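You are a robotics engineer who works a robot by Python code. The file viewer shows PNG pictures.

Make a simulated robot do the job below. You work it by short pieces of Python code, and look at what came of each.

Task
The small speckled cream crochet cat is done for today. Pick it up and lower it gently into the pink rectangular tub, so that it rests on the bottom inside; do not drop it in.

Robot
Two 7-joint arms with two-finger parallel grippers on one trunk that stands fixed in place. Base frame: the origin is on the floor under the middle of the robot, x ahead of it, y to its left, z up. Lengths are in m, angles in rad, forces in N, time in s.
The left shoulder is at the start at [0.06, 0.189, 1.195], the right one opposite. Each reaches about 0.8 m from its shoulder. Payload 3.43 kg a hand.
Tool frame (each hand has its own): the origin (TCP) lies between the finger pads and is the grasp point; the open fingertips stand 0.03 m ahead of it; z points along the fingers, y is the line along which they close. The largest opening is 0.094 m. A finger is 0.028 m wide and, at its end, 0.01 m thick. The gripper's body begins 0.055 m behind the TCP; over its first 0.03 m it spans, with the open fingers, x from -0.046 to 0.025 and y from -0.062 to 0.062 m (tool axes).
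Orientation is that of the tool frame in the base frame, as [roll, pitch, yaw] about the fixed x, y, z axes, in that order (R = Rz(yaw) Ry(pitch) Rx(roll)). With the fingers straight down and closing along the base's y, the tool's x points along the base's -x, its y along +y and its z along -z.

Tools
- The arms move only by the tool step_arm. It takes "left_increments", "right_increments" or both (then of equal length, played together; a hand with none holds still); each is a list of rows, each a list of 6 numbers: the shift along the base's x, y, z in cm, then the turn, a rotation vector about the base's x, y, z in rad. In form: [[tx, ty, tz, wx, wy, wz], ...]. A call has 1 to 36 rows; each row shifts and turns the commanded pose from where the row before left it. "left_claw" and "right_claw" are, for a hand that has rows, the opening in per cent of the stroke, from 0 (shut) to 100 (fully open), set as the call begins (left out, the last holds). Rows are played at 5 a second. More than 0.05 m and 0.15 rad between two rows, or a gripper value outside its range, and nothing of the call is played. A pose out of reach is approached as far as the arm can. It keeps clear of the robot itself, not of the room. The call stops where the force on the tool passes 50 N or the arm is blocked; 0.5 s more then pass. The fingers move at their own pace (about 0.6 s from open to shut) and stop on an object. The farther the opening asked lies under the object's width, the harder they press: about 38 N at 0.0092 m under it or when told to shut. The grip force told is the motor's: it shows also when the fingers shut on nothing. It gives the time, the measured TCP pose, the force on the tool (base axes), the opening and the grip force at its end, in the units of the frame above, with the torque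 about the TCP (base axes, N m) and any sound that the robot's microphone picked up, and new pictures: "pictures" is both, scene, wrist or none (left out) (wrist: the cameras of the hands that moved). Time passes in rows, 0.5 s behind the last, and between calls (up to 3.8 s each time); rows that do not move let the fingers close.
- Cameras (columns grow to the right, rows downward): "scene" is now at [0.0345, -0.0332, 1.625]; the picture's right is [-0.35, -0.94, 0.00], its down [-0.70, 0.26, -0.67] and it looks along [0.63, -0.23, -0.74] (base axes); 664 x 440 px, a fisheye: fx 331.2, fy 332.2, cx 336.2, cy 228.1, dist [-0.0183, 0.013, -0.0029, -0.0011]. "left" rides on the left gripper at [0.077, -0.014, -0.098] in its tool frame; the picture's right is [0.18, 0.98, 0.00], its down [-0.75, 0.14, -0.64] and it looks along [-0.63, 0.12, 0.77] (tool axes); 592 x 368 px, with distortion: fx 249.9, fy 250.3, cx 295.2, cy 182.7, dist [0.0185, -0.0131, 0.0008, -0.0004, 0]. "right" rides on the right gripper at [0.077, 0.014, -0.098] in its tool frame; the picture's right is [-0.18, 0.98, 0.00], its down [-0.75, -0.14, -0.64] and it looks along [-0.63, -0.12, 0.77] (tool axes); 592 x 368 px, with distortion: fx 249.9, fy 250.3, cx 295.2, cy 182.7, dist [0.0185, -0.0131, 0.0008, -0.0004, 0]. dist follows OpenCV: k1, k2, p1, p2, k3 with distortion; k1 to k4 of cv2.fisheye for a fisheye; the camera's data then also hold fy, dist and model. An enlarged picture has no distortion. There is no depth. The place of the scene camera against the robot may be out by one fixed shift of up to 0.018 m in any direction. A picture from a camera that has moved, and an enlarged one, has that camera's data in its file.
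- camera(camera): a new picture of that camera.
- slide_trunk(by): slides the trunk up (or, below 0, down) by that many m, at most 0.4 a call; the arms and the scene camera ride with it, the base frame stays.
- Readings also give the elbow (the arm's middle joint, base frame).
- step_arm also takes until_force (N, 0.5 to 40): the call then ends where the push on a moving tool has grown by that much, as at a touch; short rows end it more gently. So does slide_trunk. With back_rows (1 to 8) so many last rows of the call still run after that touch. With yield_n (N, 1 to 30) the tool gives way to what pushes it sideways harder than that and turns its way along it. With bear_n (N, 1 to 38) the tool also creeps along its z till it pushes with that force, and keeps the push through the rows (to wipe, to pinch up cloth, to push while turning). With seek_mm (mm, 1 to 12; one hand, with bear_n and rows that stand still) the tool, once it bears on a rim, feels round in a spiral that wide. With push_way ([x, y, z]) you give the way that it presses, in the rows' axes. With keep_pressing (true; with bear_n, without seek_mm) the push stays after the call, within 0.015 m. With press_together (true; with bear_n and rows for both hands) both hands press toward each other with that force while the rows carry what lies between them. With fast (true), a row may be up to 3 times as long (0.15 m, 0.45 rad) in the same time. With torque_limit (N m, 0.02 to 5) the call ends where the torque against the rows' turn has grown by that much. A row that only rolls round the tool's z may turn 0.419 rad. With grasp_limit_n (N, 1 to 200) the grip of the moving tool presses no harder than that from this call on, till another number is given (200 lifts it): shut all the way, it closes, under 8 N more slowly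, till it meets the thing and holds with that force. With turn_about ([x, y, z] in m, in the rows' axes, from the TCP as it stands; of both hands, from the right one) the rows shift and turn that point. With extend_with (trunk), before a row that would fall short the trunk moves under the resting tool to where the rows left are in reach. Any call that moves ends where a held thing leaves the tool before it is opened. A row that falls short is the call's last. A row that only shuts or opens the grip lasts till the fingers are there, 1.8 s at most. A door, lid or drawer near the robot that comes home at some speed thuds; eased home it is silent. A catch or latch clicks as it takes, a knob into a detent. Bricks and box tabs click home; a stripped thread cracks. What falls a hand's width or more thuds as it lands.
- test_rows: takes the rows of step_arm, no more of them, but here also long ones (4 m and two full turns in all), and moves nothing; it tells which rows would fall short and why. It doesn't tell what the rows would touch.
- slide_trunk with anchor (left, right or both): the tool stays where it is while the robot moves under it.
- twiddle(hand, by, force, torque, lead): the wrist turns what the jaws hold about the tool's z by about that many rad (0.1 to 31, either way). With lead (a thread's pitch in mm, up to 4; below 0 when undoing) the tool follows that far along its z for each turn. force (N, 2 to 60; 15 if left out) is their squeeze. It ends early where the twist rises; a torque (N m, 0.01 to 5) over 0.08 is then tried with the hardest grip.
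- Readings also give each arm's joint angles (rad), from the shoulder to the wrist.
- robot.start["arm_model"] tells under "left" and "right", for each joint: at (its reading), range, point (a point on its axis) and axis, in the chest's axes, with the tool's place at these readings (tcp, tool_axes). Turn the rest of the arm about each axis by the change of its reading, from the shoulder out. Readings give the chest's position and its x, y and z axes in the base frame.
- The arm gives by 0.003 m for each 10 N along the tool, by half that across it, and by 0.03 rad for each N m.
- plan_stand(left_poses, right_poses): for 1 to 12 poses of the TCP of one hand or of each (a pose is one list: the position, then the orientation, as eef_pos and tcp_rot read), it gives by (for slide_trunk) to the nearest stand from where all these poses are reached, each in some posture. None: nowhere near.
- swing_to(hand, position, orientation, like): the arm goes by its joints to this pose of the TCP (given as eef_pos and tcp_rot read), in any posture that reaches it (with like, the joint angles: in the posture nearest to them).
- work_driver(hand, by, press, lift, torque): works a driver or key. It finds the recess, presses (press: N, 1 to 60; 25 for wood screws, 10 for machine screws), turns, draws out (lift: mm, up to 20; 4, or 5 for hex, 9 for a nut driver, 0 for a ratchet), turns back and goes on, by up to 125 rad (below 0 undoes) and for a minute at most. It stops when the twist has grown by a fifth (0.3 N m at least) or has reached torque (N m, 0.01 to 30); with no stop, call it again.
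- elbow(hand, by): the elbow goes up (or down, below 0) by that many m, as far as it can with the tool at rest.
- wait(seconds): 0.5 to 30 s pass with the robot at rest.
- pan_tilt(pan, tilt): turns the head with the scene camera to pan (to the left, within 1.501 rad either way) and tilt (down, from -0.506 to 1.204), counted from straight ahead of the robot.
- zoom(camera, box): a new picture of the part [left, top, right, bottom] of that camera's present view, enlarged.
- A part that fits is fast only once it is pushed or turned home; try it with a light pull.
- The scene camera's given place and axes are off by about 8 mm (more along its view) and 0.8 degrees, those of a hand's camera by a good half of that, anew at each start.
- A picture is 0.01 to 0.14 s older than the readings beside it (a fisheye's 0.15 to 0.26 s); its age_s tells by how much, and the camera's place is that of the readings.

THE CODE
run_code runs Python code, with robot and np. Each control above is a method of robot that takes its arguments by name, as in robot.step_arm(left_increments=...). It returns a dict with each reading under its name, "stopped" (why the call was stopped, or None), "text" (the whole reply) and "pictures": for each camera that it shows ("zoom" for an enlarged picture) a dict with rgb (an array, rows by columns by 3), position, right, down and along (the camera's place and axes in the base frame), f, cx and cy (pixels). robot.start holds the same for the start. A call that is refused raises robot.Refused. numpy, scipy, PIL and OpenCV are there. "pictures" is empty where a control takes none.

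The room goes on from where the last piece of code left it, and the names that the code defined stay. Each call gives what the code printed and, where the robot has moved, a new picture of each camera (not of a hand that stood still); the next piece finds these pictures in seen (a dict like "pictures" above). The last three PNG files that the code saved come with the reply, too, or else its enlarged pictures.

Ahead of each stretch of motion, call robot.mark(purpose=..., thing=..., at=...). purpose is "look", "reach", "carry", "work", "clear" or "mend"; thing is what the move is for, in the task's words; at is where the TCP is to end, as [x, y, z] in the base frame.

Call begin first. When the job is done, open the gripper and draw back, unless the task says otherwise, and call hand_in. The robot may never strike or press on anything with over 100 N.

Request:
begin()

```text
The code runs in /workdir/runs/start0.
clock: 0.0
left_eef_pos: [0.425, 0.3282, 1.0339]
left_tcp_rot: [3.141, -0.002, -3.14]
left_ft_force: [-1.2, 0.3, 0.3]
left_torque: [0.01, -0.01, -0.02]
left_gripper_width: 0.0939
left_grasp_force: 0.0
left_joint angles: [0.363, 0.403, 0.349, 1.73, 0.0, 0.658, -0.363]
left_elbow: [0.2449, 0.2574, 1.4323]
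right_eef_pos: [0.446, -0.1158, 1.1373]
right_tcp_rot: [-3.14, -0.002, -3.141]
right_ft_force: [-0.2, 0.0, -0.1]
right_torque: [0.01, -0.03, 0.0]
right_gripper_width: 0.0941
right_grasp_force: 0.1
right_joint angles: [-0.187, 0.269, 0.239, 1.676, 0.0, 0.958, 0.187]
right_elbow: [0.2086, -0.1608, 1.4701]
trunk travel left (down, up): [-0.767, 0.223]
chest position: [0.0021, 0.0003, 1.1942]
chest axes: [[1.0, -0.0002, -0.0016], [0.0002, 1.0, -0.0006], [0.0016, 0.0006, 1.0]]
head pan, tilt: [-0.356, 0.834]
at 0 s; pictures: scene, right, left
```

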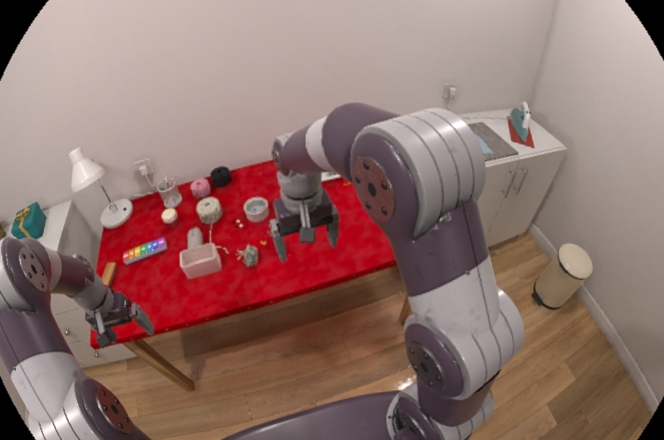

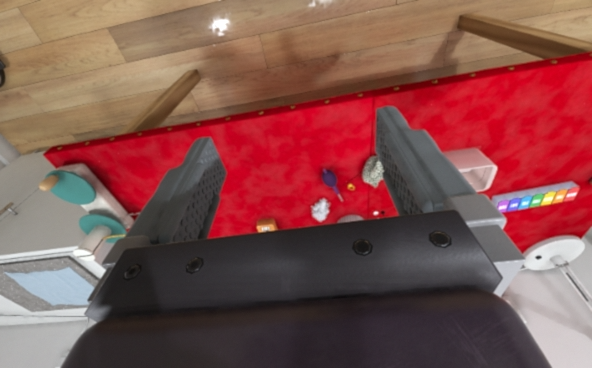

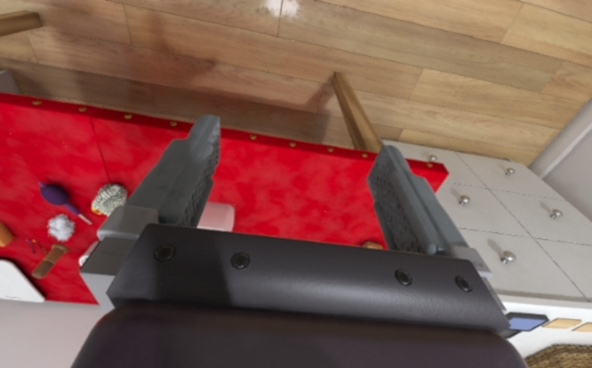

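```python
print({k:(v if k!='pictures' else None) for k,v in robot.start.items() if k not in ('text',)})
for k,p in robot.start['pictures'].items():
    print(k,{a:b for a,b in p.items() if a!='rgb'})
z1=robot.zoom(camera='scene',box=[130,160,310,290])
z2=robot.zoom(camera='scene',box=[170,215,280,290])
z3=robot.zoom(camera='right',box=[320,120,520,240])
```

```text
{'stopped': None, 'clock': 0.0, 'left_eef_pos': [0.425, 0.3282, 1.0339], 'left_tcp_rot': [3.141, -0.002, -3.14], 'left_ft_force': [-1.2, 0.3, 0.3], 'left_torque': [0.01, -0.01, -0.02], 'left_gripper_width': 0.0939, 'left_grasp_force': 0.0, 'left_joint angles': [0.363, 0.403, 0.349, 1.73, 0.0, 0.658, -0.363], 'left_elbow': [0.2449, 0.2574, 1.4323], 'right_eef_pos': [0.446, -0.1158, 1.1373], 'right_tcp_rot': [-3.14, -0.002, -3.141], 'right_ft_force': [-0.2, 0.0, -0.1], 'right_torque': [0.01, -0.03, 0.0], 'right_gripper_width': 0.0941, 'right_grasp_force': 0.1, 'right_joint angles': [-0.187, 0.269, 0.239, 1.676, 0.0, 0.958, 0.187], 'right_elbow': [0.2086, -0.1608, 1.4701], 'trunk travel left (down, up)': [-0.767, 0.223], 'chest position': [0.0021, 0.0003, 1.1942], 'chest axes': [[1.0, -0.0002, -0.0016], [0.0002, 1.0, -0.0006], [0.0016, 0.0006, 1.0]], 'head pan, tilt': [-0.356, 0.834], 'pictures': None, 'arm_model': {'left': {'at': [0.3632, 0.403, 0.34994, 1.73032, 0.00017, 0.65764, -0.36355], 'range': [[-2.25147, 2.25147], [-0.31416, 2.70526], [-0.45379, 1.65806], [0.03491, 2.56563], [-2.86234, 2.86234], [-2.00713, 0.95993], [-3.00197, 3.00197]], 'point': [[0.0582, 0.1882, -0.0994], [0.0581, 0.1881, 0.0006], [0.1161, 0.2102, 0.1468], [0.241, 0.2577, 0.2391], [0.3163, 0.2863, 0.192], [0.4217, 0.3263, 0.0467], [0.4218, 0.3264, -0.0233]], 'axis': [[-0.0016, -0.0006, 1.0], [-0.3553, 0.9347, 0.0], [-0.3553, 0.9347,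 0.0], [-0.3553, 0.9347, 0.0], [-0.5731, -0.2178, 0.79], [-0.3555, 0.9347, -0.0001], [-0.0022, -0.0007, 1.0]], 'slides': [False, False, False, False, False, False, False], 'tcp': [0.4221, 0.3265, -0.1583], 'tool_axes': [[-1.0, 0.0002, -0.0022], [0.0002, 1.0, 0.0007], [0.0022, 0.0007, -1.0]]}, 'right': {'at': [-0.1864, 0.26826, 0.23859, 1.67517, -0.00017, 0.95906, 0.18675], 'range': [[-2.25147, 2.25147], [-0.31416, 2.70526], [-0.45379, 1.65806], [0.03491, 2.56563], [-2.86234, 2.86234], [-2.00713, 0.95993], [-3.00197, 3.00197]], 'point': [[0.0582, -0.1895, -0.0996], [0.0581, -0.1895, 0.0004], [0.0992, -0.1818, 0.1535], [0.2045, -0.162, 0.2757], [0.2937, -0.1452, 0.2546], [0.4419, -0.1172, 0.1493], [0.4421, -0.1172, 0.0793]], 'axis': [[0.0016, 0.0006, -1.0], [-0.1853, 0.9827, 0.0003], [-0.1853, 0.9827, 0.0003], [-0.1853, 0.9827, 0.0003], [0.8058, 0.1521, -0.5724], [-0.1854, 0.9827, 0.0001], [0.0023, 0.0005, -1.0]], 'slides': [False, False, False, False, False, False, False], 'tcp': [0.4424, -0.1171, -0.0557], 'tool_axes': [[-1.0, 0.0002, -0.0023], [0.0002, 1.0, 0.0005], [0.0023, 0.0005, -1.0]]}}}
scene {'position': array([ 0.0345, -0.0332,  1.625 ]), 'right': array([-0.3489, -0.9371,  0.0011]), 'down': array([-0.6957,  0.2583, -0.6703]), 'along': array([ 0.6279, -0.2347, -0.7421]), 'f': 331.2, 'cx': 336.2, 'cy': 228.1, 'fy': 332.2, 'dist': array([-0.0183,  0.013 , -0.0029, -0.0011]), 'model': 'fisheye', 'age_s': 0.195}
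right {'position': array([ 0.3711, -0.1006,  1.2361]), 'right': array([ 0.1852,  0.9827, -0.0016]), 'down': array([ 0.7541, -0.1412,  0.6414]), 'along': array([ 0.6301, -0.12  , -0.7672]), 'f': 249.9, 'cx': 295.2, 'cy': 182.7, 'fy': 250.3, 'dist': array([ 0.0185, -0.0131,  0.0008, -0.0004,  0.    ]), 'model': 'radial', 'age_s': 0.031}
left {'position': array([0.3483, 0.313 , 1.133 ]), 'right': array([-1.850e-01,  9.828e-01, -7.000e-04]), 'down': array([0.7538, 0.1423, 0.6416]), 'along': array([ 0.6306,  0.1182, -0.7671]), 'f': 249.9, 'cx': 295.2, 'cy': 182.7, 'fy': 250.3, 'dist': array([ 0.0185, -0.0131,  0.0008, -0.0004,  0.    ]), 'model': 'radial', 'age_s': 0.021}
at 0 s; pictures: 002_zoom.png, 003_zoom.png, 004_zoom.png
```

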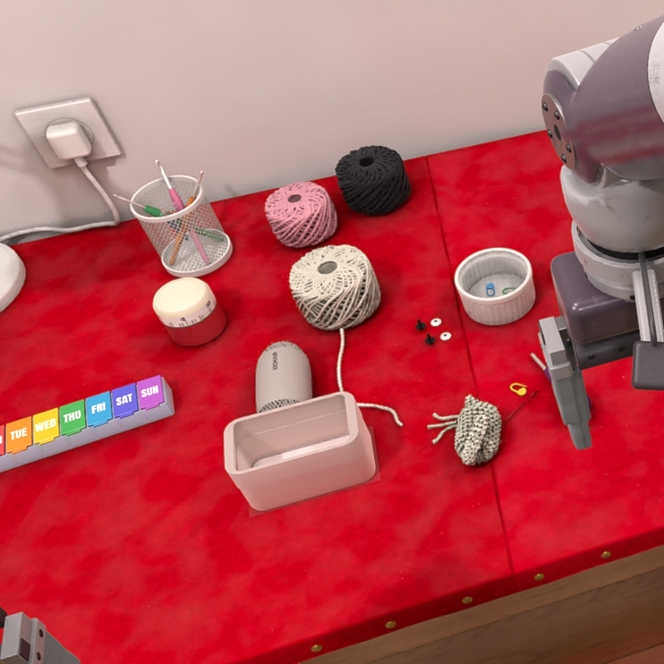

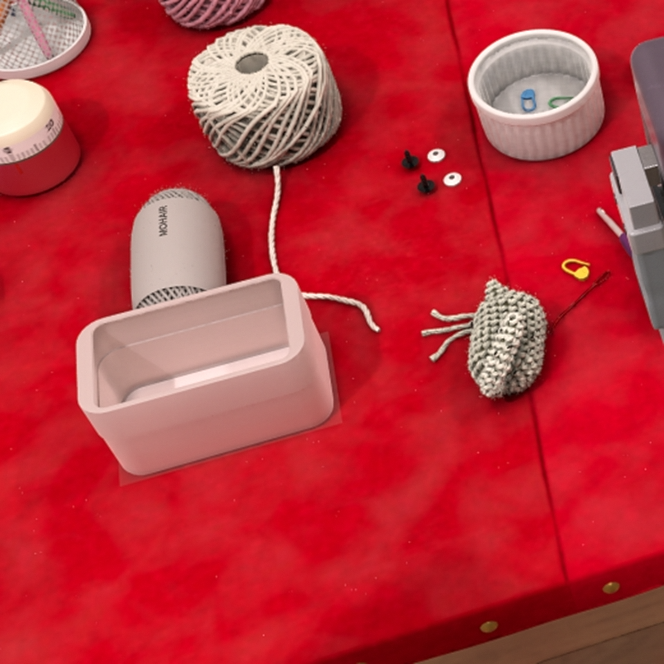

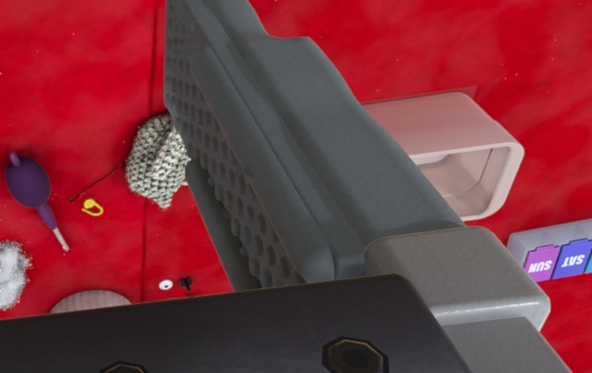

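```python
def info(p): print({a:b for a,b in p.items() if a!='rgb'}, p['rgb'].shape)
for z in (z1,z2,z3): info(z['pictures']['zoom'])
z4=robot.zoom(camera='scene',box=[228,236,270,278]); info(z4['pictures']['zoom'])
z5=robot.zoom(camera='left',box=[40,160,160,240]); info(z5['pictures']['zoom'])
z6=robot.zoom(camera='scene',box=[172,232,230,290]); info(z6['pictures']['zoom'])
```

```text
{'position': array([ 0.0345, -0.0332,  1.625 ]), 'right': array([-0.3489, -0.9371,  0.0011]), 'down': array([-0.6957,  0.2583, -0.6703]), 'along': array([ 0.6279, -0.2347, -0.7421]), 'f': 1011.0, 'cx': 743.8, 'cy': 343.4, 'age_s': 0.195} (664, 664, 3)
{'position': array([ 0.0345, -0.0332,  1.625 ]), 'right': array([-0.3489, -0.9371,  0.0011]), 'down': array([-0.6957,  0.2583, -0.6703]), 'along': array([ 0.6279, -0.2347, -0.7421]), 'f': 1714.2, 'cx': 957.9, 'cy': 191.3, 'age_s': 0.195} (664, 664, 3)
{'position': array([ 0.3711, -0.1006,  1.2361]), 'right': array([ 0.1852,  0.9827, -0.0016]), 'down': array([ 0.7541, -0.1412,  0.6414]), 'along': array([ 0.6301, -0.12  , -0.7672]), 'f': 743.2, 'cx': -73.7, 'cy': 194.6, 'age_s': 0.031} (373, 592, 3)
{'position': array([ 0.0345, -0.0332,  1.625 ]), 'right': array([-0.3489, -0.9371,  0.0011]), 'down': array([-0.6957,  0.2583, -0.6703]), 'along': array([ 0.6279, -0.2347, -0.7421]), 'f': 2477.0, 'cx': 1006.9, 'cy': 107.2, 'age_s': 0.195} (664, 664, 3)
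{'position': array([0.3483, 0.313 , 1.133 ]), 'right': array([-1.850e-01,  9.828e-01, -7.000e-04]), 'down': array([0.7538, 0.1423, 0.6416]), 'along': array([ 0.6306,  0.1182, -0.7671]), 'f': 1171.6, 'cx': 1205.8, 'cy': 106.6, 'age_s': 0.021} (373, 592, 3)
{'position': array([ 0.0345, -0.0332,  1.625 ]), 'right': array([-0.3489, -0.9371,  0.0011]), 'down': array([-0.6957,  0.2583, -0.6703]), 'along': array([ 0.6279, -0.2347, -0.7421]), 'f': 2477.0, 'cx': 1426.3, 'cy': 60.7, 'age_s': 0.195} (664, 664, 3)
at 0 s; pictures: 005_zoom.png, 006_zoom.png, 007_zoom.png
```

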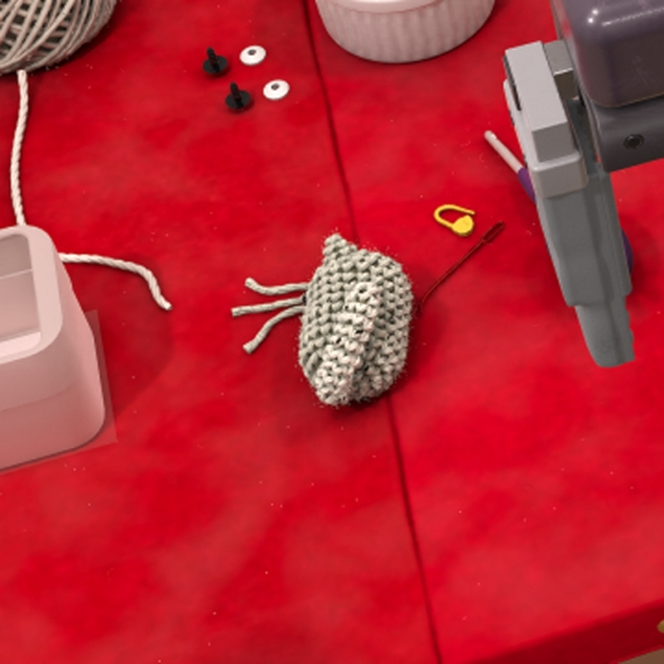

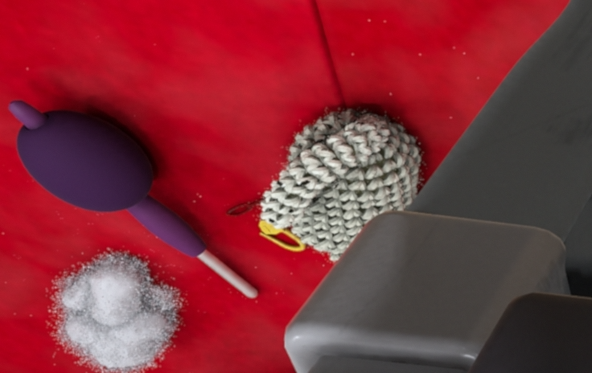

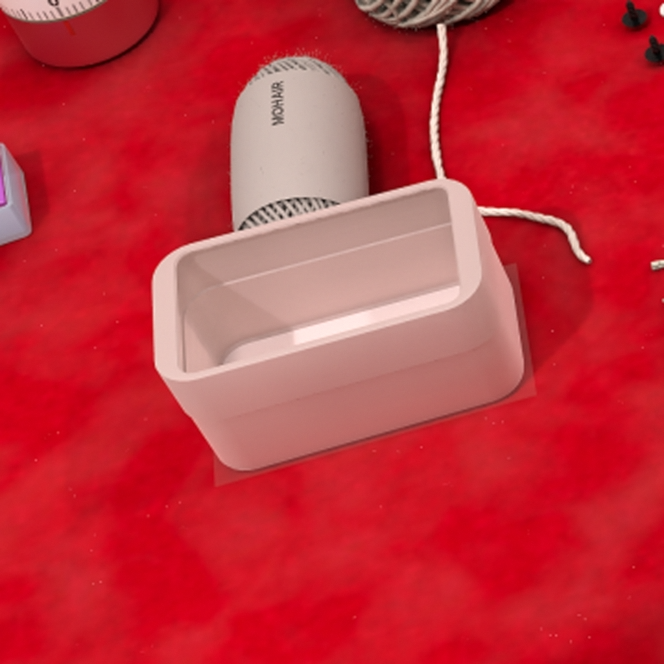

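```python
def P(z): return z['pictures']['zoom']
def ray(p,u,v):
    import cv2
    if 'dist' in p and p.get('dist') is not None:
        K=np.array([[p['f'],0,p['cx']],[0,p.get('fy',p['f']),p['cy']],[0,0,1.]])
        pt=np.array([[[u,v]]],float)
        x,y=(cv2.fisheye.undistortPoints(pt,K,np.array(p['dist'])) if p['model']=='fisheye' else cv2.undistortPoints(pt,K,np.array(p['dist'])))[0,0]
    else:
        x=(u-p['cx'])/p['f']; y=(v-p['cy'])/p['f']
    d=np.array(p['along'])+x*np.array(p['right'])+y*np.array(p['down'])
    return np.array(p['position']),d/np.linalg.norm(d)
def tri(*rs):
    A=np.zeros((3,3));b=np.zeros(3)
    for o,d in rs:
        M=np.eye(3)-np.outer(d,d);A+=M;b+=M@o
    x=np.linalg.solve(A,b)
    return x.round(4),[round(float(np.linalg.norm(np.cross(x-o,d))),4) for o,d in rs]
def onz(p,u,v,z):
    o,d=ray(p,u,v);return (o+d*(z-o[2])/d[2]).round(4)
def proj(p,X):
    v=np.array(X)-p['position'];zz=v@p['along']
    return np.array([p['cx']+p['f']*(v@p['right'])/zz,p['cy']+p['f']*(v@p['down'])/zz]).round(1)
print('hook',tri(ray(P(z4),488,133),ray(P(z5),255,294),ray(P(z3),67,250)))
print('hook LR',tri(ray(P(z5),255,294),ray(P(z3),67,250)))
print('needle',tri(ray(P(z4),502,224),ray(P(z5),228,212),ray(P(z3),71,201)))
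print('needle LR',tri(ray(P(z5),228,212),ray(P(z3),71,201)))
print('washer',tri(ray(P(z4),276,89),ray(P(z3),166,286)))
print('ear',tri(ray(P(z4),335,235),ray(P(z3),165,208)))
print('tub top near left',tri(ray(P(z6),168,378),ray(P(z3),521,146)))
print('mat near left',tri(ray(P(z6),215,486),ray(P(z3),478,86)))
```

```text
hook (array([ 0.8596, -0.0674,  0.747 ]), [0.012, 0.0085, 0.0046])
hook LR (array([ 0.8606, -0.0624,  0.752 ]), [0.0031, 0.0031])
needle (array([ 0.8013, -0.0609,  0.7472]), [0.0118, 0.008, 0.0054])
needle LR (array([ 0.8013, -0.0554,  0.753 ]), [0.0028, 0.0028])
washer (array([0.845 , 0.0096, 0.816 ]), [0.0025, 0.0025])
ear (array([ 7.290e-01, -8.000e-04,  8.452e-01]), [0.0041, 0.0041])
tub top near left (array([0.7214, 0.2282, 0.8386]), [0.0055, 0.0055])
mat near left (array([0.716 , 0.2342, 0.7738]), [0.006, 0.006])
at 0 s; pictures: none, as the robot has not moved
```

```python
for n,(p,u,v) in dict(hook=(P(z4),488,133),needle=(P(z4),502,224),washer=(P(z4),276,89),washerR=(P(z3),166,286),hookR=(P(z3),67,250),needleR=(P(z3),71,201),hookL=(P(z5),255,294),needleL=(P(z5),228,212),
   matNL=(P(z6),215,486),matNLR=(P(z3),478,86),matNR=(P(z6),537,396),matFR=(P(z6),517,264),catnear=(P(z4),345,405),needletip=(P(z4),420,305)).items():
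    print(n,onz(p,u,v,0.75))
for h in (0.80,0.82,0.84):
    print(h,[onz(P(z6),u,v,h) for u,v in [(158,388),(153,258),(466,172),(490,302)]], onz(P(z3),529,140,h),onz(P(z3),495,218,h))
z7=robot.zoom(camera='left',box=[170,180,260,240]); info(P(z7))
z8=robot.zoom(camera='right',box=[425,135,515,200]); info(P(z8))
z9=robot.zoom(camera='right',box=[320,145,410,205]); info(P(z9))
```

```text
hook [ 0.8446 -0.0749  0.75  ]
needle [ 0.7877 -0.0688  0.75  ]
washer [0.9077 0.0142 0.75  ]
washerR [0.9233 0.0261 0.75  ]
hookR [ 0.8583 -0.0631  0.75  ]
needleR [ 0.8002 -0.0559  0.75  ]
hookL [ 0.8683 -0.0658  0.75  ]
needleL [ 0.8091 -0.0594  0.75  ]
matNL [0.7272 0.2401 0.75  ]
matNLR [0.7418 0.2547 0.75  ]
matNR [0.7265 0.1104 0.75  ]
matFR [0.8013 0.11   0.75  ]
catnear [0.7123 0.0165 0.75  ]
needletip [ 0.7546 -0.0244  0.75  ]
0.8 [array([0.7438, 0.244 , 0.8   ]), array([0.8137, 0.2441, 0.8   ]), array([0.816 , 0.1165, 0.8   ]), array([0.7412, 0.1146, 0.8   ])] [0.7587 0.2669 0.8   ] [0.8348 0.2651 0.8   ]
0.82 [array([0.7266, 0.2372, 0.82  ]), array([0.7948, 0.2374, 0.82  ]), array([0.7971, 0.1129, 0.82  ]), array([0.7241, 0.111 , 0.82  ])] [0.7409 0.25   0.82  ] [0.8135 0.2484 0.82  ]
0.84 [array([0.7094, 0.2305, 0.84  ]), array([0.7759, 0.2307, 0.84  ]), array([0.7781, 0.1092, 0.84  ]), array([0.707 , 0.1074, 0.84  ])] [0.7231 0.2332 0.84  ] [0.7923 0.2316 0.84  ]
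{'position': array([0.3483, 0.313 , 1.133 ]), 'right': array([-1.850e-01,  9.828e-01, -7.000e-04]), 'down': array([0.7538, 0.1423, 0.6416]), 'along': array([ 0.6306,  0.1182, -0.7671]), 'f': 1558.3, 'cx': 794.1, 'cy': 17.0, 'age_s': 0.021} (373, 592, 3)
{'position': array([ 0.3711, -0.1006,  1.2361]), 'right': array([ 0.1852,  0.9827, -0.0016]), 'down': array([ 0.7541, -0.1412,  0.6414]), 'along': array([ 0.6301, -0.12  , -0.7672]), 'f': 1440.5, 'cx': -707.2, 'cy': 274.1, 'age_s': 0.031} (373, 592, 3)
{'position': array([ 0.3711, -0.1006,  1.2361]), 'right': array([ 0.1852,  0.9827, -0.0016]), 'down': array([ 0.7541, -0.1412,  0.6414]), 'along': array([ 0.6301, -0.12  , -0.7672]), 'f': 1558.3, 'cx': -138.4, 'cy': 234.4, 'age_s': 0.031} (373, 592, 3)
at 0 s; pictures: 008_zoom.png, 009_zoom.png, 010_zoom.png
```

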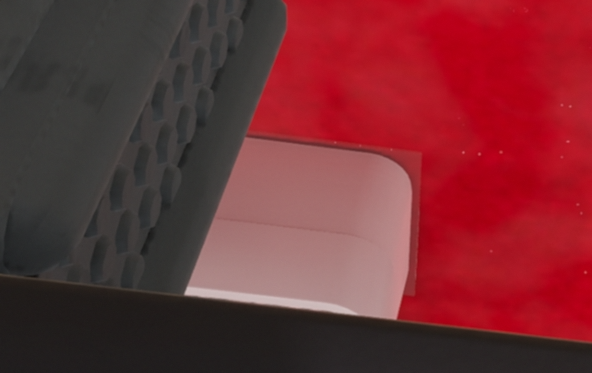

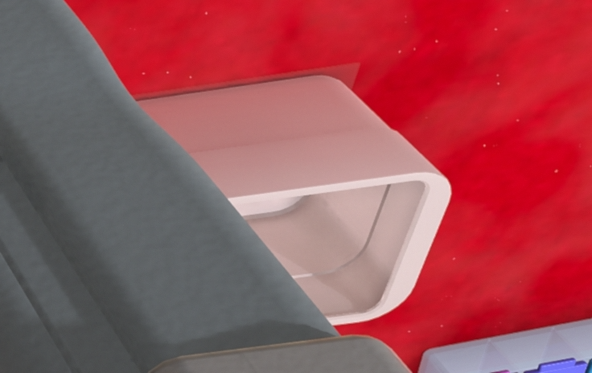

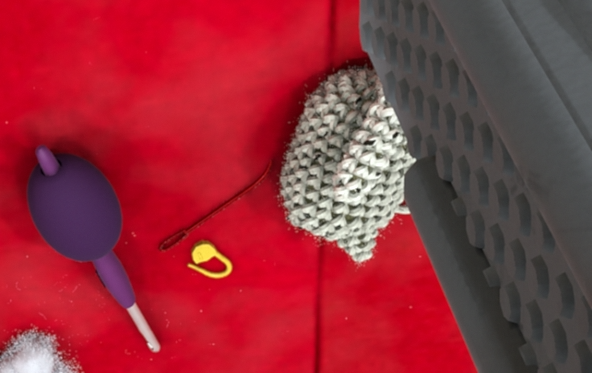

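```python
from scipy.spatial.transform import Rotation as Ro
R0=np.array([[-1,0,0],[0,1,0],[0,0,-1.]])
def Rt(tilt,yaw=0,roll=0):
    return Ro.from_euler('z',yaw,degrees=True).as_matrix()@Ro.from_euler('y',-tilt,degrees=True).as_matrix()@R0@Ro.from_euler('z',roll,degrees=True).as_matrix()
def rpy(R): return Ro.from_matrix(R).as_euler('xyz').tolist()
print(Rt(40)[:,2])
for t in (0,20,30,35,40,45,50,60):
    try:
        r=robot.plan_stand(left_poses=[[0.77,0.19,0.80]+rpy(Rt(t))])
        print(t,r['text'])
    except robot.Refused as e: print(t,e)
print('mat NL',tri(ray(P(z7),421,152),ray(P(z8),360,63)), onz(P(z7),421,152,.75),onz(P(z8),360,63,.75),onz(P(z7),415,296,.75))
```

```text
[ 0.64278761  0.         -0.76604444]
0 by: None
20 by: None
30 by: None
35 by: None
40 by: None
45 by: None
50 by: -0.2
60 by: -0.3
mat NL (array([0.7448, 0.2562, 0.7489]), [0.0022, 0.0022]) [0.7468 0.2566 0.75  ] [0.7413 0.2538 0.75  ] [0.8244 0.257  0.75  ]
at 0 s; pictures: scene
```

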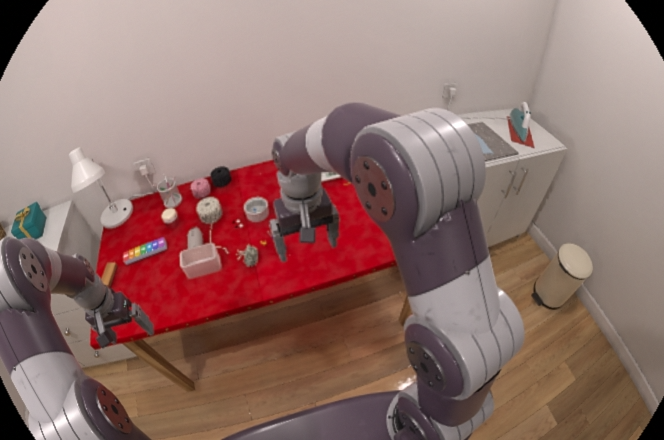

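```python
st=robot.start
AM=st['arm_model']
def fk(hand,q,chest):
    m=AM[hand];T=np.eye(4);pts=[]
    for i in range(7):
        p=np.array(m['point'][i]);pts.append(T[:3,:3]@p+T[:3,3])
        a=np.array(m['axis'][i]);a/=np.linalg.norm(a)
        Ri=Ro.from_rotvec(a*(q[i]-m['at'][i])).as_matrix();Ti=np.eye(4);Ti[:3,:3]=Ri;Ti[:3,3]=p-Ri@p
        T=T@Ti
    return T[:3,:3]@m['tcp']+T[:3,3]+chest,T[:3,:3]@np.array(m['tool_axes']).T,np.array(pts)+chest
def cur(s,h='left'): return np.array(s[h+'_eef_pos']),Ro.from_euler('xyz',s[h+'_tcp_rot']).as_matrix()
def row(p0,R0_,p1,R1): return ((np.array(p1)-p0)*100).tolist()+Ro.from_matrix(R1@R0_.T).as_rotvec().tolist()
p0,Rc=cur(st)
for t in (30,35,40,45,50):
    r=robot.test_rows(left_increments=[row(p0,Rc,[0.77,0.19,0.80],Rt(t))]);print(t,r['text'])
for t in (35,40,45,50,55,60,70):
    out=[]
    for x in (0.73,0.75,0.76,0.77,0.78,0.79,0.80,0.82):
        out.append((x,robot.plan_stand(left_poses=[[x,0.19,0.81]+rpy(Rt(t))])['by']))
    print(t,out)
```

```text
30 left hand would fall short: row 1 (row 1: the arm is stretched; short by 0.068 m and 0.07 rad; no clear posture reaches the last pose from here; with extend_with the robot looks for a place from which the rows are in reach)
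35 left hand would fall short: row 1 (row 1: the arm is stretched; short by 0.052 m and 0.07 rad; the last pose is in reach with the trunk moved by -0.2 m; with extend_with the robot looks for a place from which the rows are in reach)
40 left hand would fall short: row 1 (row 1: the arm is stretched; short by 0.039 m and 0.052 rad; the last pose is in reach with the trunk moved by -0.1 m; with extend_with the robot looks for a place from which the rows are in reach)
45 left hand would fall short: row 1 (row 1: the arm is stretched; short by 0.029 m and 0.052 rad; the last pose is in reach with the trunk moved by -0.1 m; with extend_with the robot looks for a place from which the rows are in reach)
50 left hand would fall short: row 1 (row 1: the arm is stretched; short by 0.022 m and 0.035 rad; the last pose is in reach with the trunk moved by -0.05 m; with extend_with the robot looks for a place from which the rows are in reach)
35 [(0.73, -0.2), (0.75, None), (0.76, None), (0.77, None), (0.78, None), (0.79, None), (0.8, None), (0.82, None)]
40 [(0.73, -0.2), (0.75, -0.2), (0.76, None), (0.77, None), (0.78, None), (0.79, None), (0.8, None), (0.82, None)]
45 [(0.73, -0.2), (0.75, -0.2), (0.76, -0.2), (0.77, None), (0.78, None), (0.79, None), (0.8, None), (0.82, None)]
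50 [(0.73, -0.2), (0.75, -0.2), (0.76, -0.2), (0.77, -0.2), (0.78, None), (0.79, None), (0.8, None), (0.82, None)]
55 [(0.73, -0.2), (0.75, -0.2), (0.76, -0.2), (0.77, -0.2), (0.78, -0.2), (0.79, -0.3), (0.8, None), (0.82, None)]
60 [(0.73, -0.3), (0.75, -0.3), (0.76, -0.3), (0.77, -0.3), (0.78, -0.3), (0.79, -0.3), (0.8, -0.3), (0.82, None)]
70 [(0.73, -0.3), (0.75, -0.3), (0.76, -0.3), (0.77, -0.3), (0.78, -0.3), (0.79, -0.3), (0.8, -0.3), (0.82, None)]
at 0 s; pictures: scene
```

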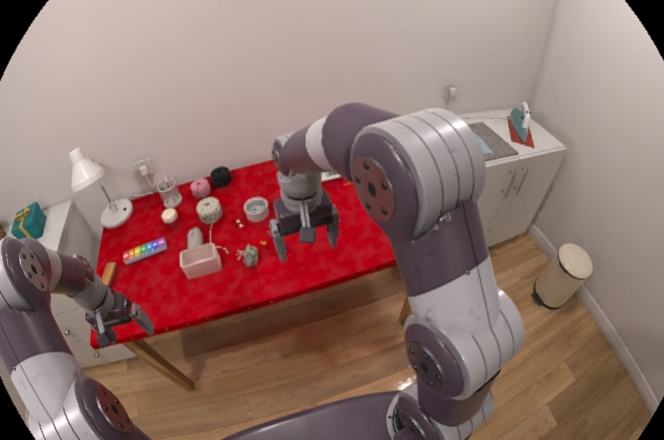

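```python
from scipy.optimize import least_squares
obs={'hook':[('S',P(z4),488,133),('L',P(z5),255,295),('R',P(z9),157,350)],
'needle':[('S',P(z4),502,224),('L',P(z5),228,212),('R',P(z9),161,249)],
'ntip':[('S',P(z4),420,305),('R',P(z9),271,161)],
'washer':[('S',P(z4),276,89),('R',P(z3),166,286)],
'matNL':[('S',P(z6),215,486),('L',P(z7),421,152),('R',P(z8),360,63)]}
names=list(obs)
def adj(p,c):
    q=dict(p);R=Ro.from_rotvec(c[3:]).as_matrix()
    q['position']=p['position']+c[:3]
    for k in ('right','down','along'): q[k]=R@p[k]
    return q
def res(x):
    C={'S':x[0:6],'L':x[6:12],'R':x[12:18]};zt=x[18];r=[]
    for i,n in enumerate(names):
        X=np.array([x[19+2*i],x[20+2*i],zt+(0.002 if n=='hook' else 0)])
        for c,p,u,v in obs[n]:
            o,d=ray(adj(p,C[c]),u,v);w=X-o;r+=list(np.cross(w/np.linalg.norm(w),d)/0.001)
    r+=list(x[0:3]/0.009)+list(x[3:6]/0.009)+list(x[6:9]/0.003)+list(x[9:12]/0.005)+list(x[12:15]/0.003)+list(x[15:18]/0.005)
    return r
x0=np.r_[np.zeros(18),0.75,np.concatenate([onz(obs[n][0][1],*obs[n][0][2:],.75)[:2] for n in names])]
s=least_squares(res,x0);print(s.cost,s.x.round(4))
CS,CL,CR=s.x[0:6],s.x[6:12],s.x[12:18];zt=s.x[18]
S4,S6,L5,R9,R8,L7=adj(P(z4),CS),adj(P(z6),CS),adj(P(z5),CL),adj(P(z9),CR),adj(P(z8),CR),adj(P(z7),CL)
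print('ear',tri(ray(S4,335,235),ray(R9,362,262)))
print('ridge far',tri(ray(S4,370,285),ray(L5,268,212),ray(R9,345,195)))
print('ridge near',tri(ray(S4,332,395),ray(L5,378,128),ray(R9,385,105)))
print('mat',[onz(S6,u,v,zt) for u,v in [(215,486),(537,396),(517,264)]])
print('rim NL inner',tri(ray(S6,186,371),ray(R8,428,183)))
print('rim FL inner',tri(ray(S6,181,255),ray(R8,378,305)))
for h in (0.815,0.82,0.825):
    print(h,[onz(S6,u,v,h) for u,v in [(320,340),(320,347),(320,216),(320,210),(178,310),(153,315),(457,245),(479,240)]])
```

```text
4.885102812561366 [-1.000e-04  5.700e-03  2.000e-03  7.600e-03 -8.000e-03  1.100e-03
 -4.000e-04 -8.000e-04 -1.600e-03  1.900e-03  2.700e-03 -2.700e-03
  5.000e-04  1.000e-04  1.400e-03  4.000e-04 -5.000e-04  2.400e-03
  7.506e-01  8.577e-01 -6.140e-02  8.016e-01 -5.620e-02  7.650e-01
 -1.100e-02  9.245e-01  2.800e-02  7.417e-01  2.559e-01]
ear (array([0.7885, 0.0154, 0.7884]), [0.0005, 0.0005])
ridge far (array([0.7437, 0.0055, 0.7995]), [0.001, 0.0021, 0.0011])
ridge near (array([0.73  , 0.0307, 0.7595]), [0.005, 0.003, 0.0068])
mat [array([0.7411, 0.2561, 0.7506]), array([0.7398, 0.1248, 0.7506]), array([0.8158, 0.1247, 0.7506])]
rim NL inner (array([0.7458, 0.2424, 0.8206]), [0.0005, 0.0005])
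rim FL inner (array([0.8066, 0.2424, 0.8205]), [0.0008, 0.0008])
0.815 [array([0.747 , 0.1927, 0.815 ]), array([0.7434, 0.193 , 0.815 ]), array([0.8141, 0.1886, 0.815 ]), array([0.8175, 0.1884, 0.815 ]), array([0.7834, 0.2463, 0.815 ]), array([0.7843, 0.256 , 0.815 ]), array([0.7775, 0.1358, 0.815 ]), array([0.777 , 0.1269, 0.815 ])]
0.82 [array([0.7426, 0.1914, 0.82  ]), array([0.739 , 0.1916, 0.82  ]), array([0.8093, 0.1872, 0.82  ]), array([0.8127, 0.187 , 0.82  ]), array([0.7788, 0.2446, 0.82  ]), array([0.7797, 0.2542, 0.82  ]), array([0.7729, 0.1348, 0.82  ]), array([0.7724, 0.126 , 0.82  ])]
0.825 [array([0.7382, 0.19  , 0.825 ]), array([0.7347, 0.1903, 0.825 ]), array([0.8045, 0.1859, 0.825 ]), array([0.8078, 0.1857, 0.825 ]), array([0.7742, 0.2429, 0.825 ]), array([0.7751, 0.2525, 0.825 ]), array([0.7684, 0.1338, 0.825 ]), array([0.7678, 0.125 , 0.825 ])]
at 0 s; pictures: none, as the robot has not moved
```

```python
from PIL import Image, ImageDraw
def crop(p,box,sz=600):
    im=Image.fromarray(np.uint8(p['rgb'])).crop(box);return im.resize((sz,int(sz*im.height/im.width)),Image.LANCZOS)
ims=[crop(P(z4),(220,210,440,430)),crop(P(z9),(235,50,455,270)),crop(P(z5),(230,70,450,290))]
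W=Image.new('RGB',(1800,600))
for i,m in enumerate(ims): W.paste(m,(600*i,0))
W.save('cat.png')
for h in (0.76,0.77,0.78):
    print(h,[onz(S4,u,v,h)[:2] for u,v in [(300,340),(412,310),(335,405),(385,392),(395,262),(315,275)]])
    print(h,[onz(R9,u,v,h)[:2] for u,v in [(282,185),(355,68),(315,90),(295,225),(412,165)]])
print('whisk',[onz(S4,u,v,.755)[:2] for u,v in [(248,283),(233,312),(248,349),(302,303)]])
print('edge',onz(adj(P(z1),CS),500,582,zt))
```

```text
0.76 [array([0.7592, 0.0417]), array([ 0.7583, -0.0075]), array([0.719 , 0.0335]), array([0.7182, 0.0121]), array([ 0.788 , -0.0057]), array([0.7933, 0.0293])]
0.76 [array([ 0.7693, -0.0087]), array([0.7189, 0.0183]), array([0.7262, 0.0039]), array([ 0.7908, -0.0038]), array([0.7685, 0.0407])]
0.77 [array([0.7509, 0.0409]), array([ 0.7499, -0.0077]), array([0.7111, 0.0328]), array([0.7103, 0.0116]), array([ 0.7793, -0.0059]), array([0.7846, 0.0287])]
0.77 [array([ 0.761 , -0.0106]), array([0.7117, 0.0159]), array([0.7188, 0.0018]), array([ 0.782 , -0.0059]), array([0.7602, 0.0377])]
0.78 [array([0.7425, 0.0401]), array([ 0.7416, -0.008 ]), array([0.7032, 0.0321]), array([0.7024, 0.0112]), array([ 0.7706, -0.0062]), array([0.7758, 0.028 ])]
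0.78 [array([ 0.7527, -0.0125]), array([0.7044, 0.0134]), array([ 7.113e-01, -4.000e-04]), array([ 0.7732, -0.0079]), array([0.7519, 0.0348])]
whisk [array([0.8038, 0.0587]), array([0.7896, 0.0675]), array([0.7666, 0.0644]), array([0.7838, 0.0378])]
edge [0.5774 0.0309 0.7506]
at 0 s; pictures: cat.png
```

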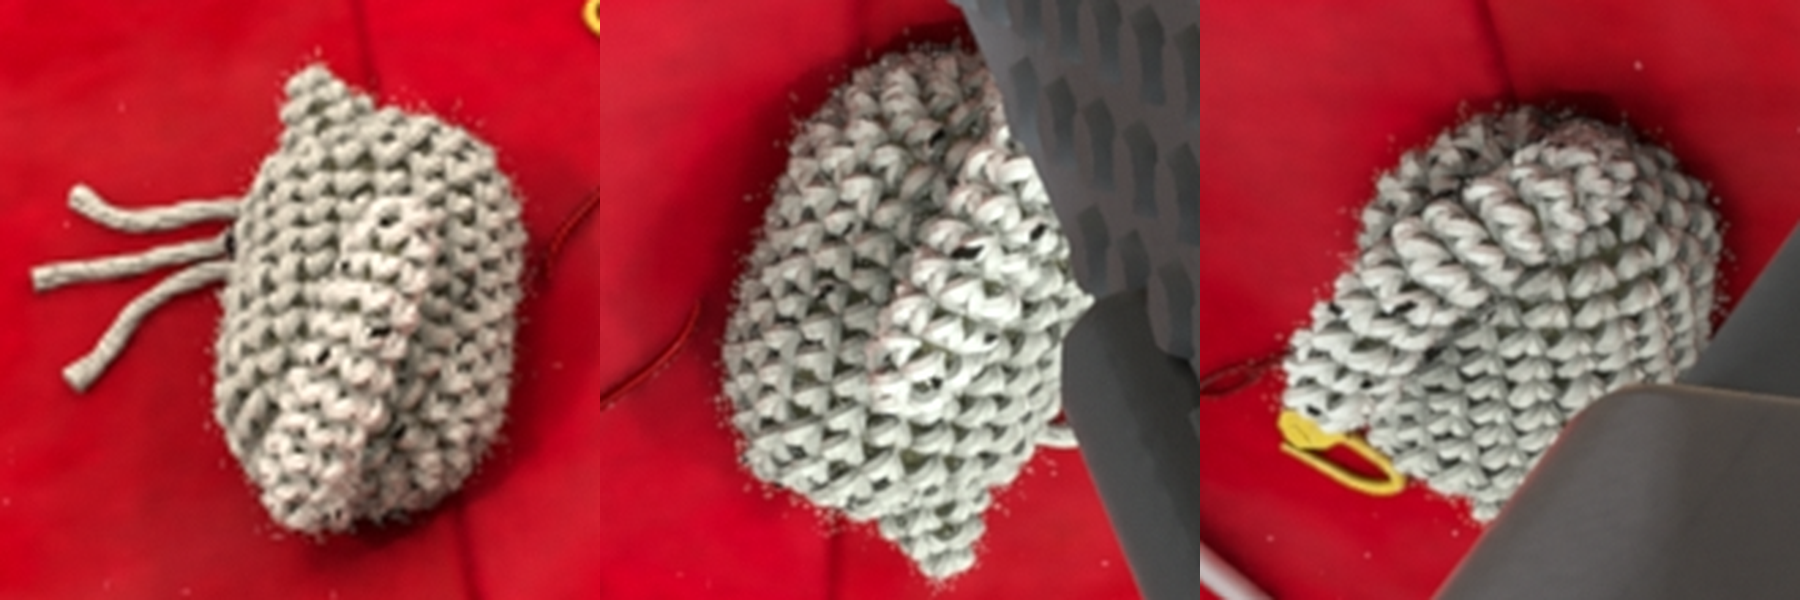

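```python
robot.mark(purpose='reach',thing='small speckled cream crochet cat',at=[0.425,0.328,0.824])
r=robot.slide_trunk(by=-0.21);print(r['text'])
sc=robot.camera(camera='scene')['pictures']['scene'];info(sc)
import cv2
def projraw(p,X):
    v=np.array(X,float)-p['position'];c=np.array([[[v@p['right'],v@p['down'],v@p['along']]]])
    K=np.array([[p['f'],0,p['cx']],[0,p.get('fy',p['f']),p['cy']],[0,0,1.]])
    f=cv2.fisheye.projectPoints if p['model']=='fisheye' else cv2.projectPoints
    return f(c,np.zeros(3),np.zeros(3),K,np.array(p['dist']))[0][0,0]
def zoomat(cam,p,X,h):
    u,v=projraw(p,X);return P(robot.zoom(camera=cam,box=[int(u-h),int(v-h),int(u+h),int(v+h)]))
a1=zoomat('scene',sc,[0.745,0.005,0.77],28);a2=zoomat('scene',sc,[0.765,0.18,0.79],32)
info(a1);info(a2)
```

```text
clock: 3.1
left_eef_pos: [0.4249, 0.3274, 0.8247]
left_tcp_rot: [-3.14, -0.002, -3.14]
left_ft_force: [0.2, 1.3, -0.6]
left_torque: [0.0, 0.02, 0.01]
left_gripper_width: 0.0939
left_grasp_force: 0.1
left_joint angles: [0.363, 0.407, 0.342, 1.735, 0.0, 0.66, -0.363]
left_elbow: [0.2412, 0.26, 1.2229]
right_eef_pos: [0.4453, -0.1152, 0.9277]
right_tcp_rot: [-3.139, -0.002, -3.141]
right_ft_force: [0.9, 1.0, -0.6]
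right_torque: [0.0, -0.03, 0.02]
right_gripper_width: 0.0941
right_grasp_force: 0.0
right_joint angles: [-0.187, 0.264, 0.248, 1.669, -0.002, 0.962, 0.187]
right_elbow: [0.2053, -0.162, 1.2565]
trunk travel left (down, up): [-0.557, 0.433]
chest position: [0.0008, 0.0009, 0.9859]
chest axes: [[1.0, 0.0, -0.0016], [0.0, 1.0, -0.0006], [0.0016, 0.0006, 1.0]]
head pan, tilt: [-0.356, 0.834]
{'position': array([ 0.0341, -0.0333,  1.415 ]), 'right': array([-0.3487, -0.9372,  0.0011]), 'down': array([-0.6958,  0.2581, -0.6703]), 'along': array([ 0.6279, -0.2345, -0.7421]), 'f': 331.2, 'cx': 336.2, 'cy': 228.1, 'fy': 332.2, 'dist': array([-0.0183,  0.013 , -0.0029, -0.0011]), 'model': 'fisheye', 'age_s': 0.222} (440, 664, 3)
{'position': array([ 0.0341, -0.0333,  1.415 ]), 'right': array([-0.3487, -0.9372,  0.0011]), 'down': array([-0.6958,  0.2581, -0.6703]), 'along': array([ 0.6279, -0.2345, -0.7421]), 'f': 2477.0, 'cx': 1116.5, 'cy': 484.0, 'age_s': 0.222} (664, 664, 3)
{'position': array([ 0.0341, -0.0333,  1.415 ]), 'right': array([-0.3487, -0.9372,  0.0011]), 'down': array([-0.6958,  0.2581, -0.6703]), 'along': array([ 0.6279, -0.2345, -0.7421]), 'f': 2477.0, 'cx': 1651.0, 'cy': 435.9, 'age_s': 0.222} (664, 664, 3)
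at 3 s; pictures: scene, right, left, 084_zoom.png, 085_zoom.png
```

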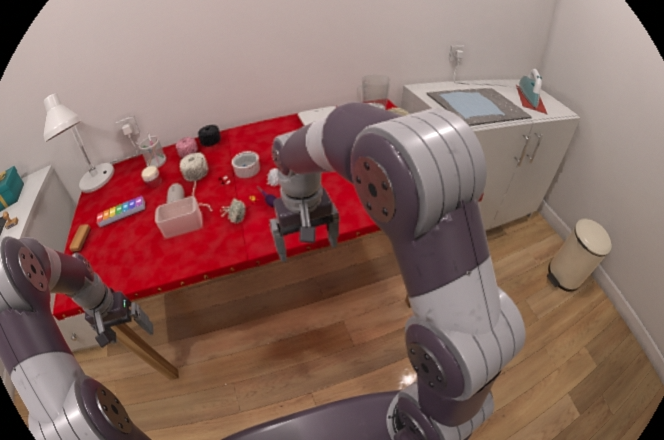

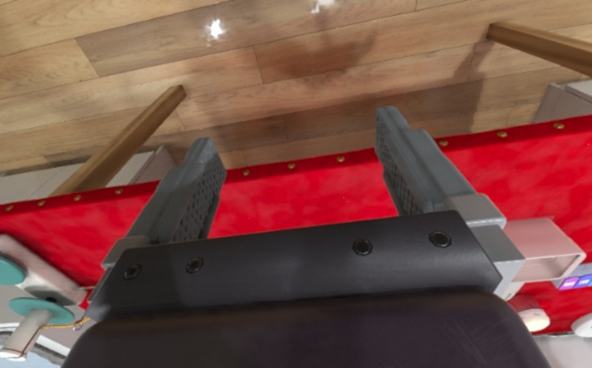

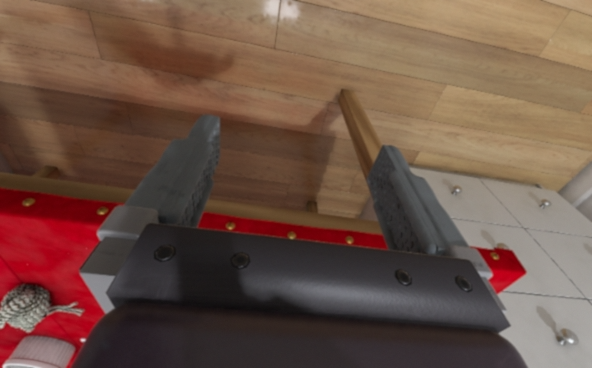

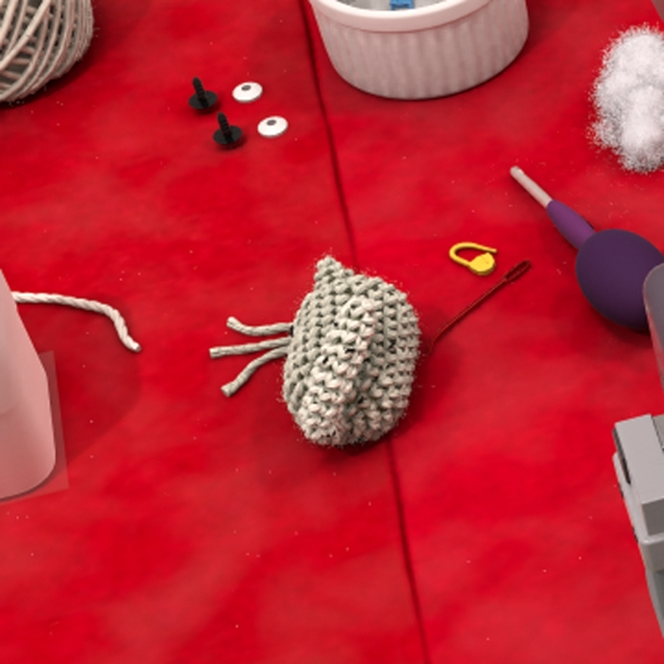

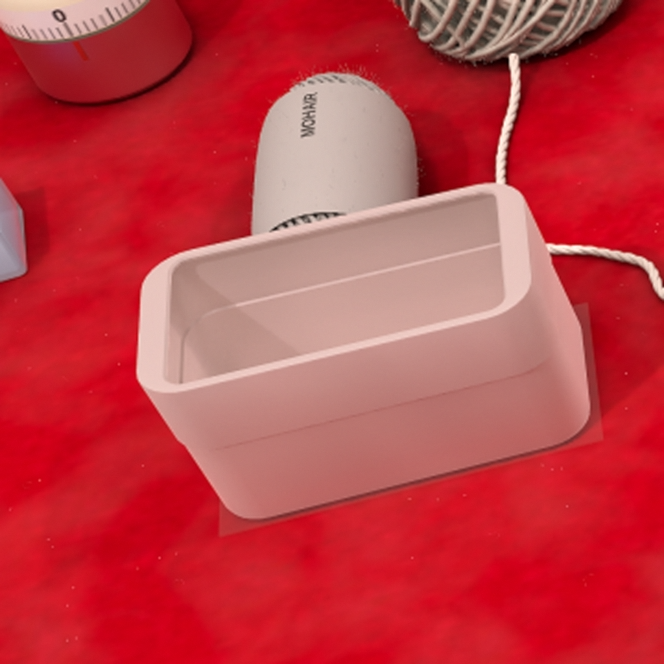

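```python
last=r
a3=P(robot.zoom(camera='left',box=[0,270,100,345]));info(a3)
a4=zoomat('scene',sc,[0.445,-0.115,0.95],50);info(a4)
a5=zoomat('scene',sc,[0.425,0.327,0.88],50);info(a5)
```

```text
{'position': array([0.349 , 0.3129, 0.9236]), 'right': array([-1.828e-01,  9.832e-01,  2.000e-04]), 'down': array([0.7552, 0.1403, 0.6403]), 'along': array([ 0.6295,  0.1172, -0.7681]), 'f': 1216.0, 'cx': 1486.3, 'cy': -420.2, 'age_s': 0.049} (373, 592, 3)
{'position': array([ 0.0341, -0.0333,  1.415 ]), 'right': array([-0.3487, -0.9372,  0.0011]), 'down': array([-0.6958,  0.2581, -0.6703]), 'along': array([ 0.6279, -0.2345, -0.7421]), 'f': 2135.4, 'cx': 574.1, 'cy': 319.5, 'age_s': 0.222} (664, 664, 3)
{'position': array([ 0.0341, -0.0333,  1.415 ]), 'right': array([-0.3487, -0.9372,  0.0011]), 'down': array([-0.6958,  0.2581, -0.6703]), 'along': array([ 0.6279, -0.2345, -0.7421]), 'f': 1052.6, 'cx': 1294.0, 'cy': -48.1, 'age_s': 0.222} (664, 664, 3)
at 3 s; pictures: 087_zoom.png, 088_zoom.png, 089_zoom.png
```

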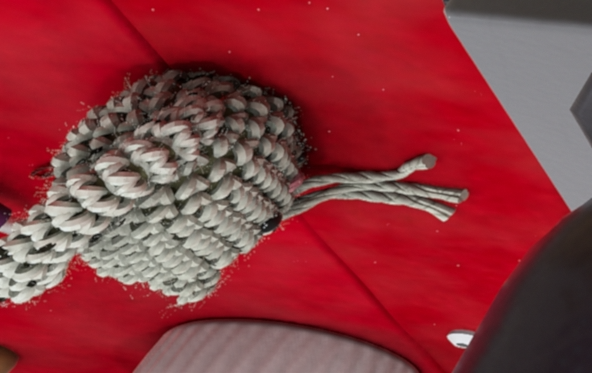

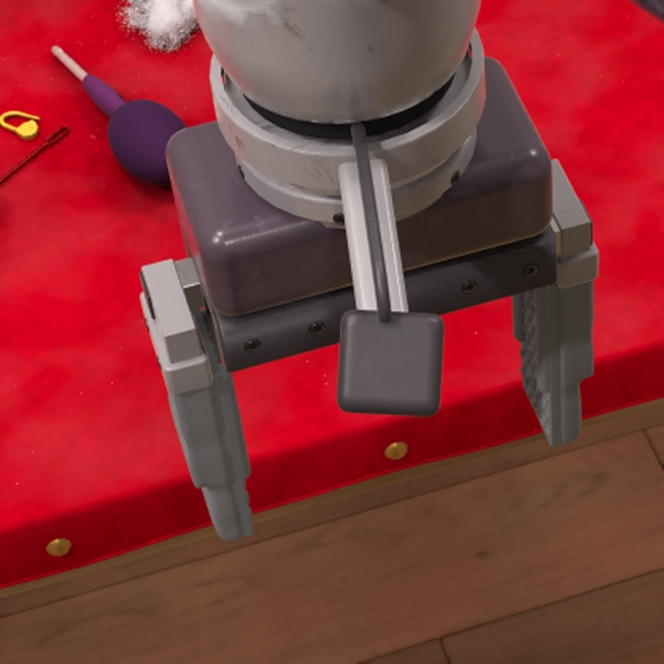

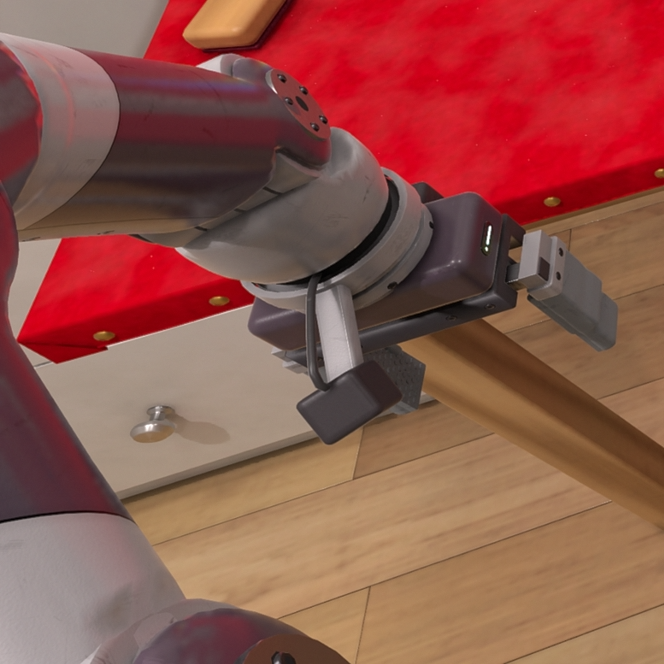

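```python
obs={'hook':[('S',P(z4),488,133),('L',P(z5),255,295),('R',P(z9),157,350),('S',a1,513,169)],
'needle':[('S',P(z4),502,224),('L',P(z5),228,212),('R',P(z9),161,249),('S',a1,529,262),('L',a3,29,175)],
'ntip':[('S',P(z4),420,305),('R',P(z9),268,171),('S',a1,433,344)],
'washer':[('S',P(z4),276,89),('R',P(z3),166,286),('S',a1,272,126),('L',a3,463,339)],
'matNL':[('S',P(z6),215,486),('L',P(z7),421,152),('R',P(z8),360,63),('S',a2,220,536)],
'matNR':[('S',P(z6),537,396),('S',a2,603,439)],
'matFR':[('S',P(z6),517,264),('S',a2,589,303)],
'w1':[('S',P(z4),248,283),('S',a1,230,322),('L',a3,450,214)],
'w2':[('S',P(z4),233,312),('S',a1,211,353),('L',a3,466,195)],
'w3':[('S',P(z4),248,349),('S',a1,225,392),('L',a3,432,161)],
'ear':[('S',P(z4),335,237),('S',a1,328,259),('R',P(z9),362,260)],
'rimNL':[('S',P(z6),186,371),('S',a2,168,382),('R',P(z8),428,183)],
}
names=list(obs);flat={'hook':.002,'needle':.0005,'ntip':.0005,'washer':.001,'matNL':0,'matNR':0,'matFR':0}
def res(x):
    C={'S':x[0:6],'L':x[6:12],'R':x[12:18]};zt=x[18];r=[]
    for i,n in enumerate(names):
        X=x[19+3*i:22+3*i]
        if n in flat: r.append((X[2]-zt-flat[n])/0.0007)
        for c,p,u,v in obs[n]:
            o,d=ray(adj(p,C[c]),u,v);w=X-o;r+=list(np.cross(w/np.linalg.norm(w),d)/0.001)
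    r+=list(x[0:3]/0.009)+list(x[3:6]/0.009)+list(x[6:9]/0.003)+list(x[9:12]/0.005)+list(x[12:15]/0.003)+list(x[15:18]/0.005)
    return r
x0=np.r_[np.zeros(18),0.75,np.concatenate([onz(obs[n][0][1],*obs[n][0][2:],.75) for n in names])]
s=least_squares(res,x0,loss='soft_l1');print(s.cost,s.x[:19].round(4))
for i,n in enumerate(names): print(n,s.x[19+3*i:22+3*i].round(4))
CS,CL,CR=s.x[0:6],s.x[6:12],s.x[12:18];zt=s.x[18]
def mask(p):
    im=np.array(p['rgb']).astype(float);m=(im[...,1]>0.5*im[...,0]).astype(np.uint8)
    m=cv2.morphologyEx(m,cv2.MORPH_CLOSE,np.ones((9,9),np.uint8));return cv2.dilate(m,np.ones((3,3),np.uint8))
gx,gy,gz=np.arange(.70,.82,.001),np.arange(-.03,.08,.001),np.arange(zt,zt+.07,.001)
G=np.stack(np.meshgrid(gx,gy,gz,indexing='ij'),-1)
def hull(views):
    occ=np.ones(G.shape[:3],bool)
    for p in views:
        m=mask(p);v=G-p['position'];zz=v@p['along']
        u=np.round(p['cx']+p['f']*(v@p['right'])/zz).astype(int);w=np.round(p['cy']+p['f']*(v@p['down'])/zz).astype(int)
        ins=(u>=0)&(u<m.shape[1])&(w>=0)&(w<m.shape[0])
        occ&=~ins|(m[w.clip(0,m.shape[0]-1),u.clip(0,m.shape[1]-1)]>0)
    return occ
views=[adj(P(z4),CS),adj(a1,CS),adj(P(z9),CR),adj(P(z5),CL),adj(a3,CL)]
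occ=hull(views)
def showhull(occ):
    top=np.where(occ.any(2),(occ*np.arange(occ.shape[2])).max(2)*4+20,0)[::-1,::-1]
    side=(occ.sum(1)*4).T[::-1];rear=(occ.sum(0)*3).T[::-1,::-1]
    W=Image.new('RGB',(1750,620));x=0
    for a in (top,side,rear):
        im=cv2.applyColorMap(cv2.resize(np.uint8(a.clip(0,255)),None,fx=5,fy=5,interpolation=0),cv2.COLORMAP_JET)[...,::-1].copy()
        im[::50]=255;im[:,::50]=255
        W.paste(Image.fromarray(im),(x,0));x+=im.shape[1]+20
    W.save('hull.png')
showhull(occ)
```

```text
5.626941313637804 [ 3.300e-03  4.700e-03  1.300e-03  7.800e-03 -5.700e-03  1.400e-03
 -1.000e-04 -7.000e-04 -9.000e-04 -1.200e-03  7.000e-03 -1.800e-03
 -3.000e-04  2.000e-04  7.000e-04 -1.000e-04  5.000e-04  1.700e-03
  7.502e-01]
hook [ 0.8565 -0.062   0.7521]
needle [ 0.7995 -0.0568  0.7511]
ntip [ 0.767  -0.0128  0.7507]
washer [0.921  0.0269 0.7512]
matNL [0.7406 0.2551 0.75  ]
matNR [0.7399 0.1241 0.7502]
matFR [0.8153 0.1236 0.7502]
w1 [0.8075 0.0584 0.7503]
w2 [0.7934 0.0673 0.7497]
w3 [0.7708 0.0648 0.7495]
ear [0.7874 0.015  0.7867]
rimNL [0.7452 0.242  0.8199]
at 3 s; pictures: hull.png
```

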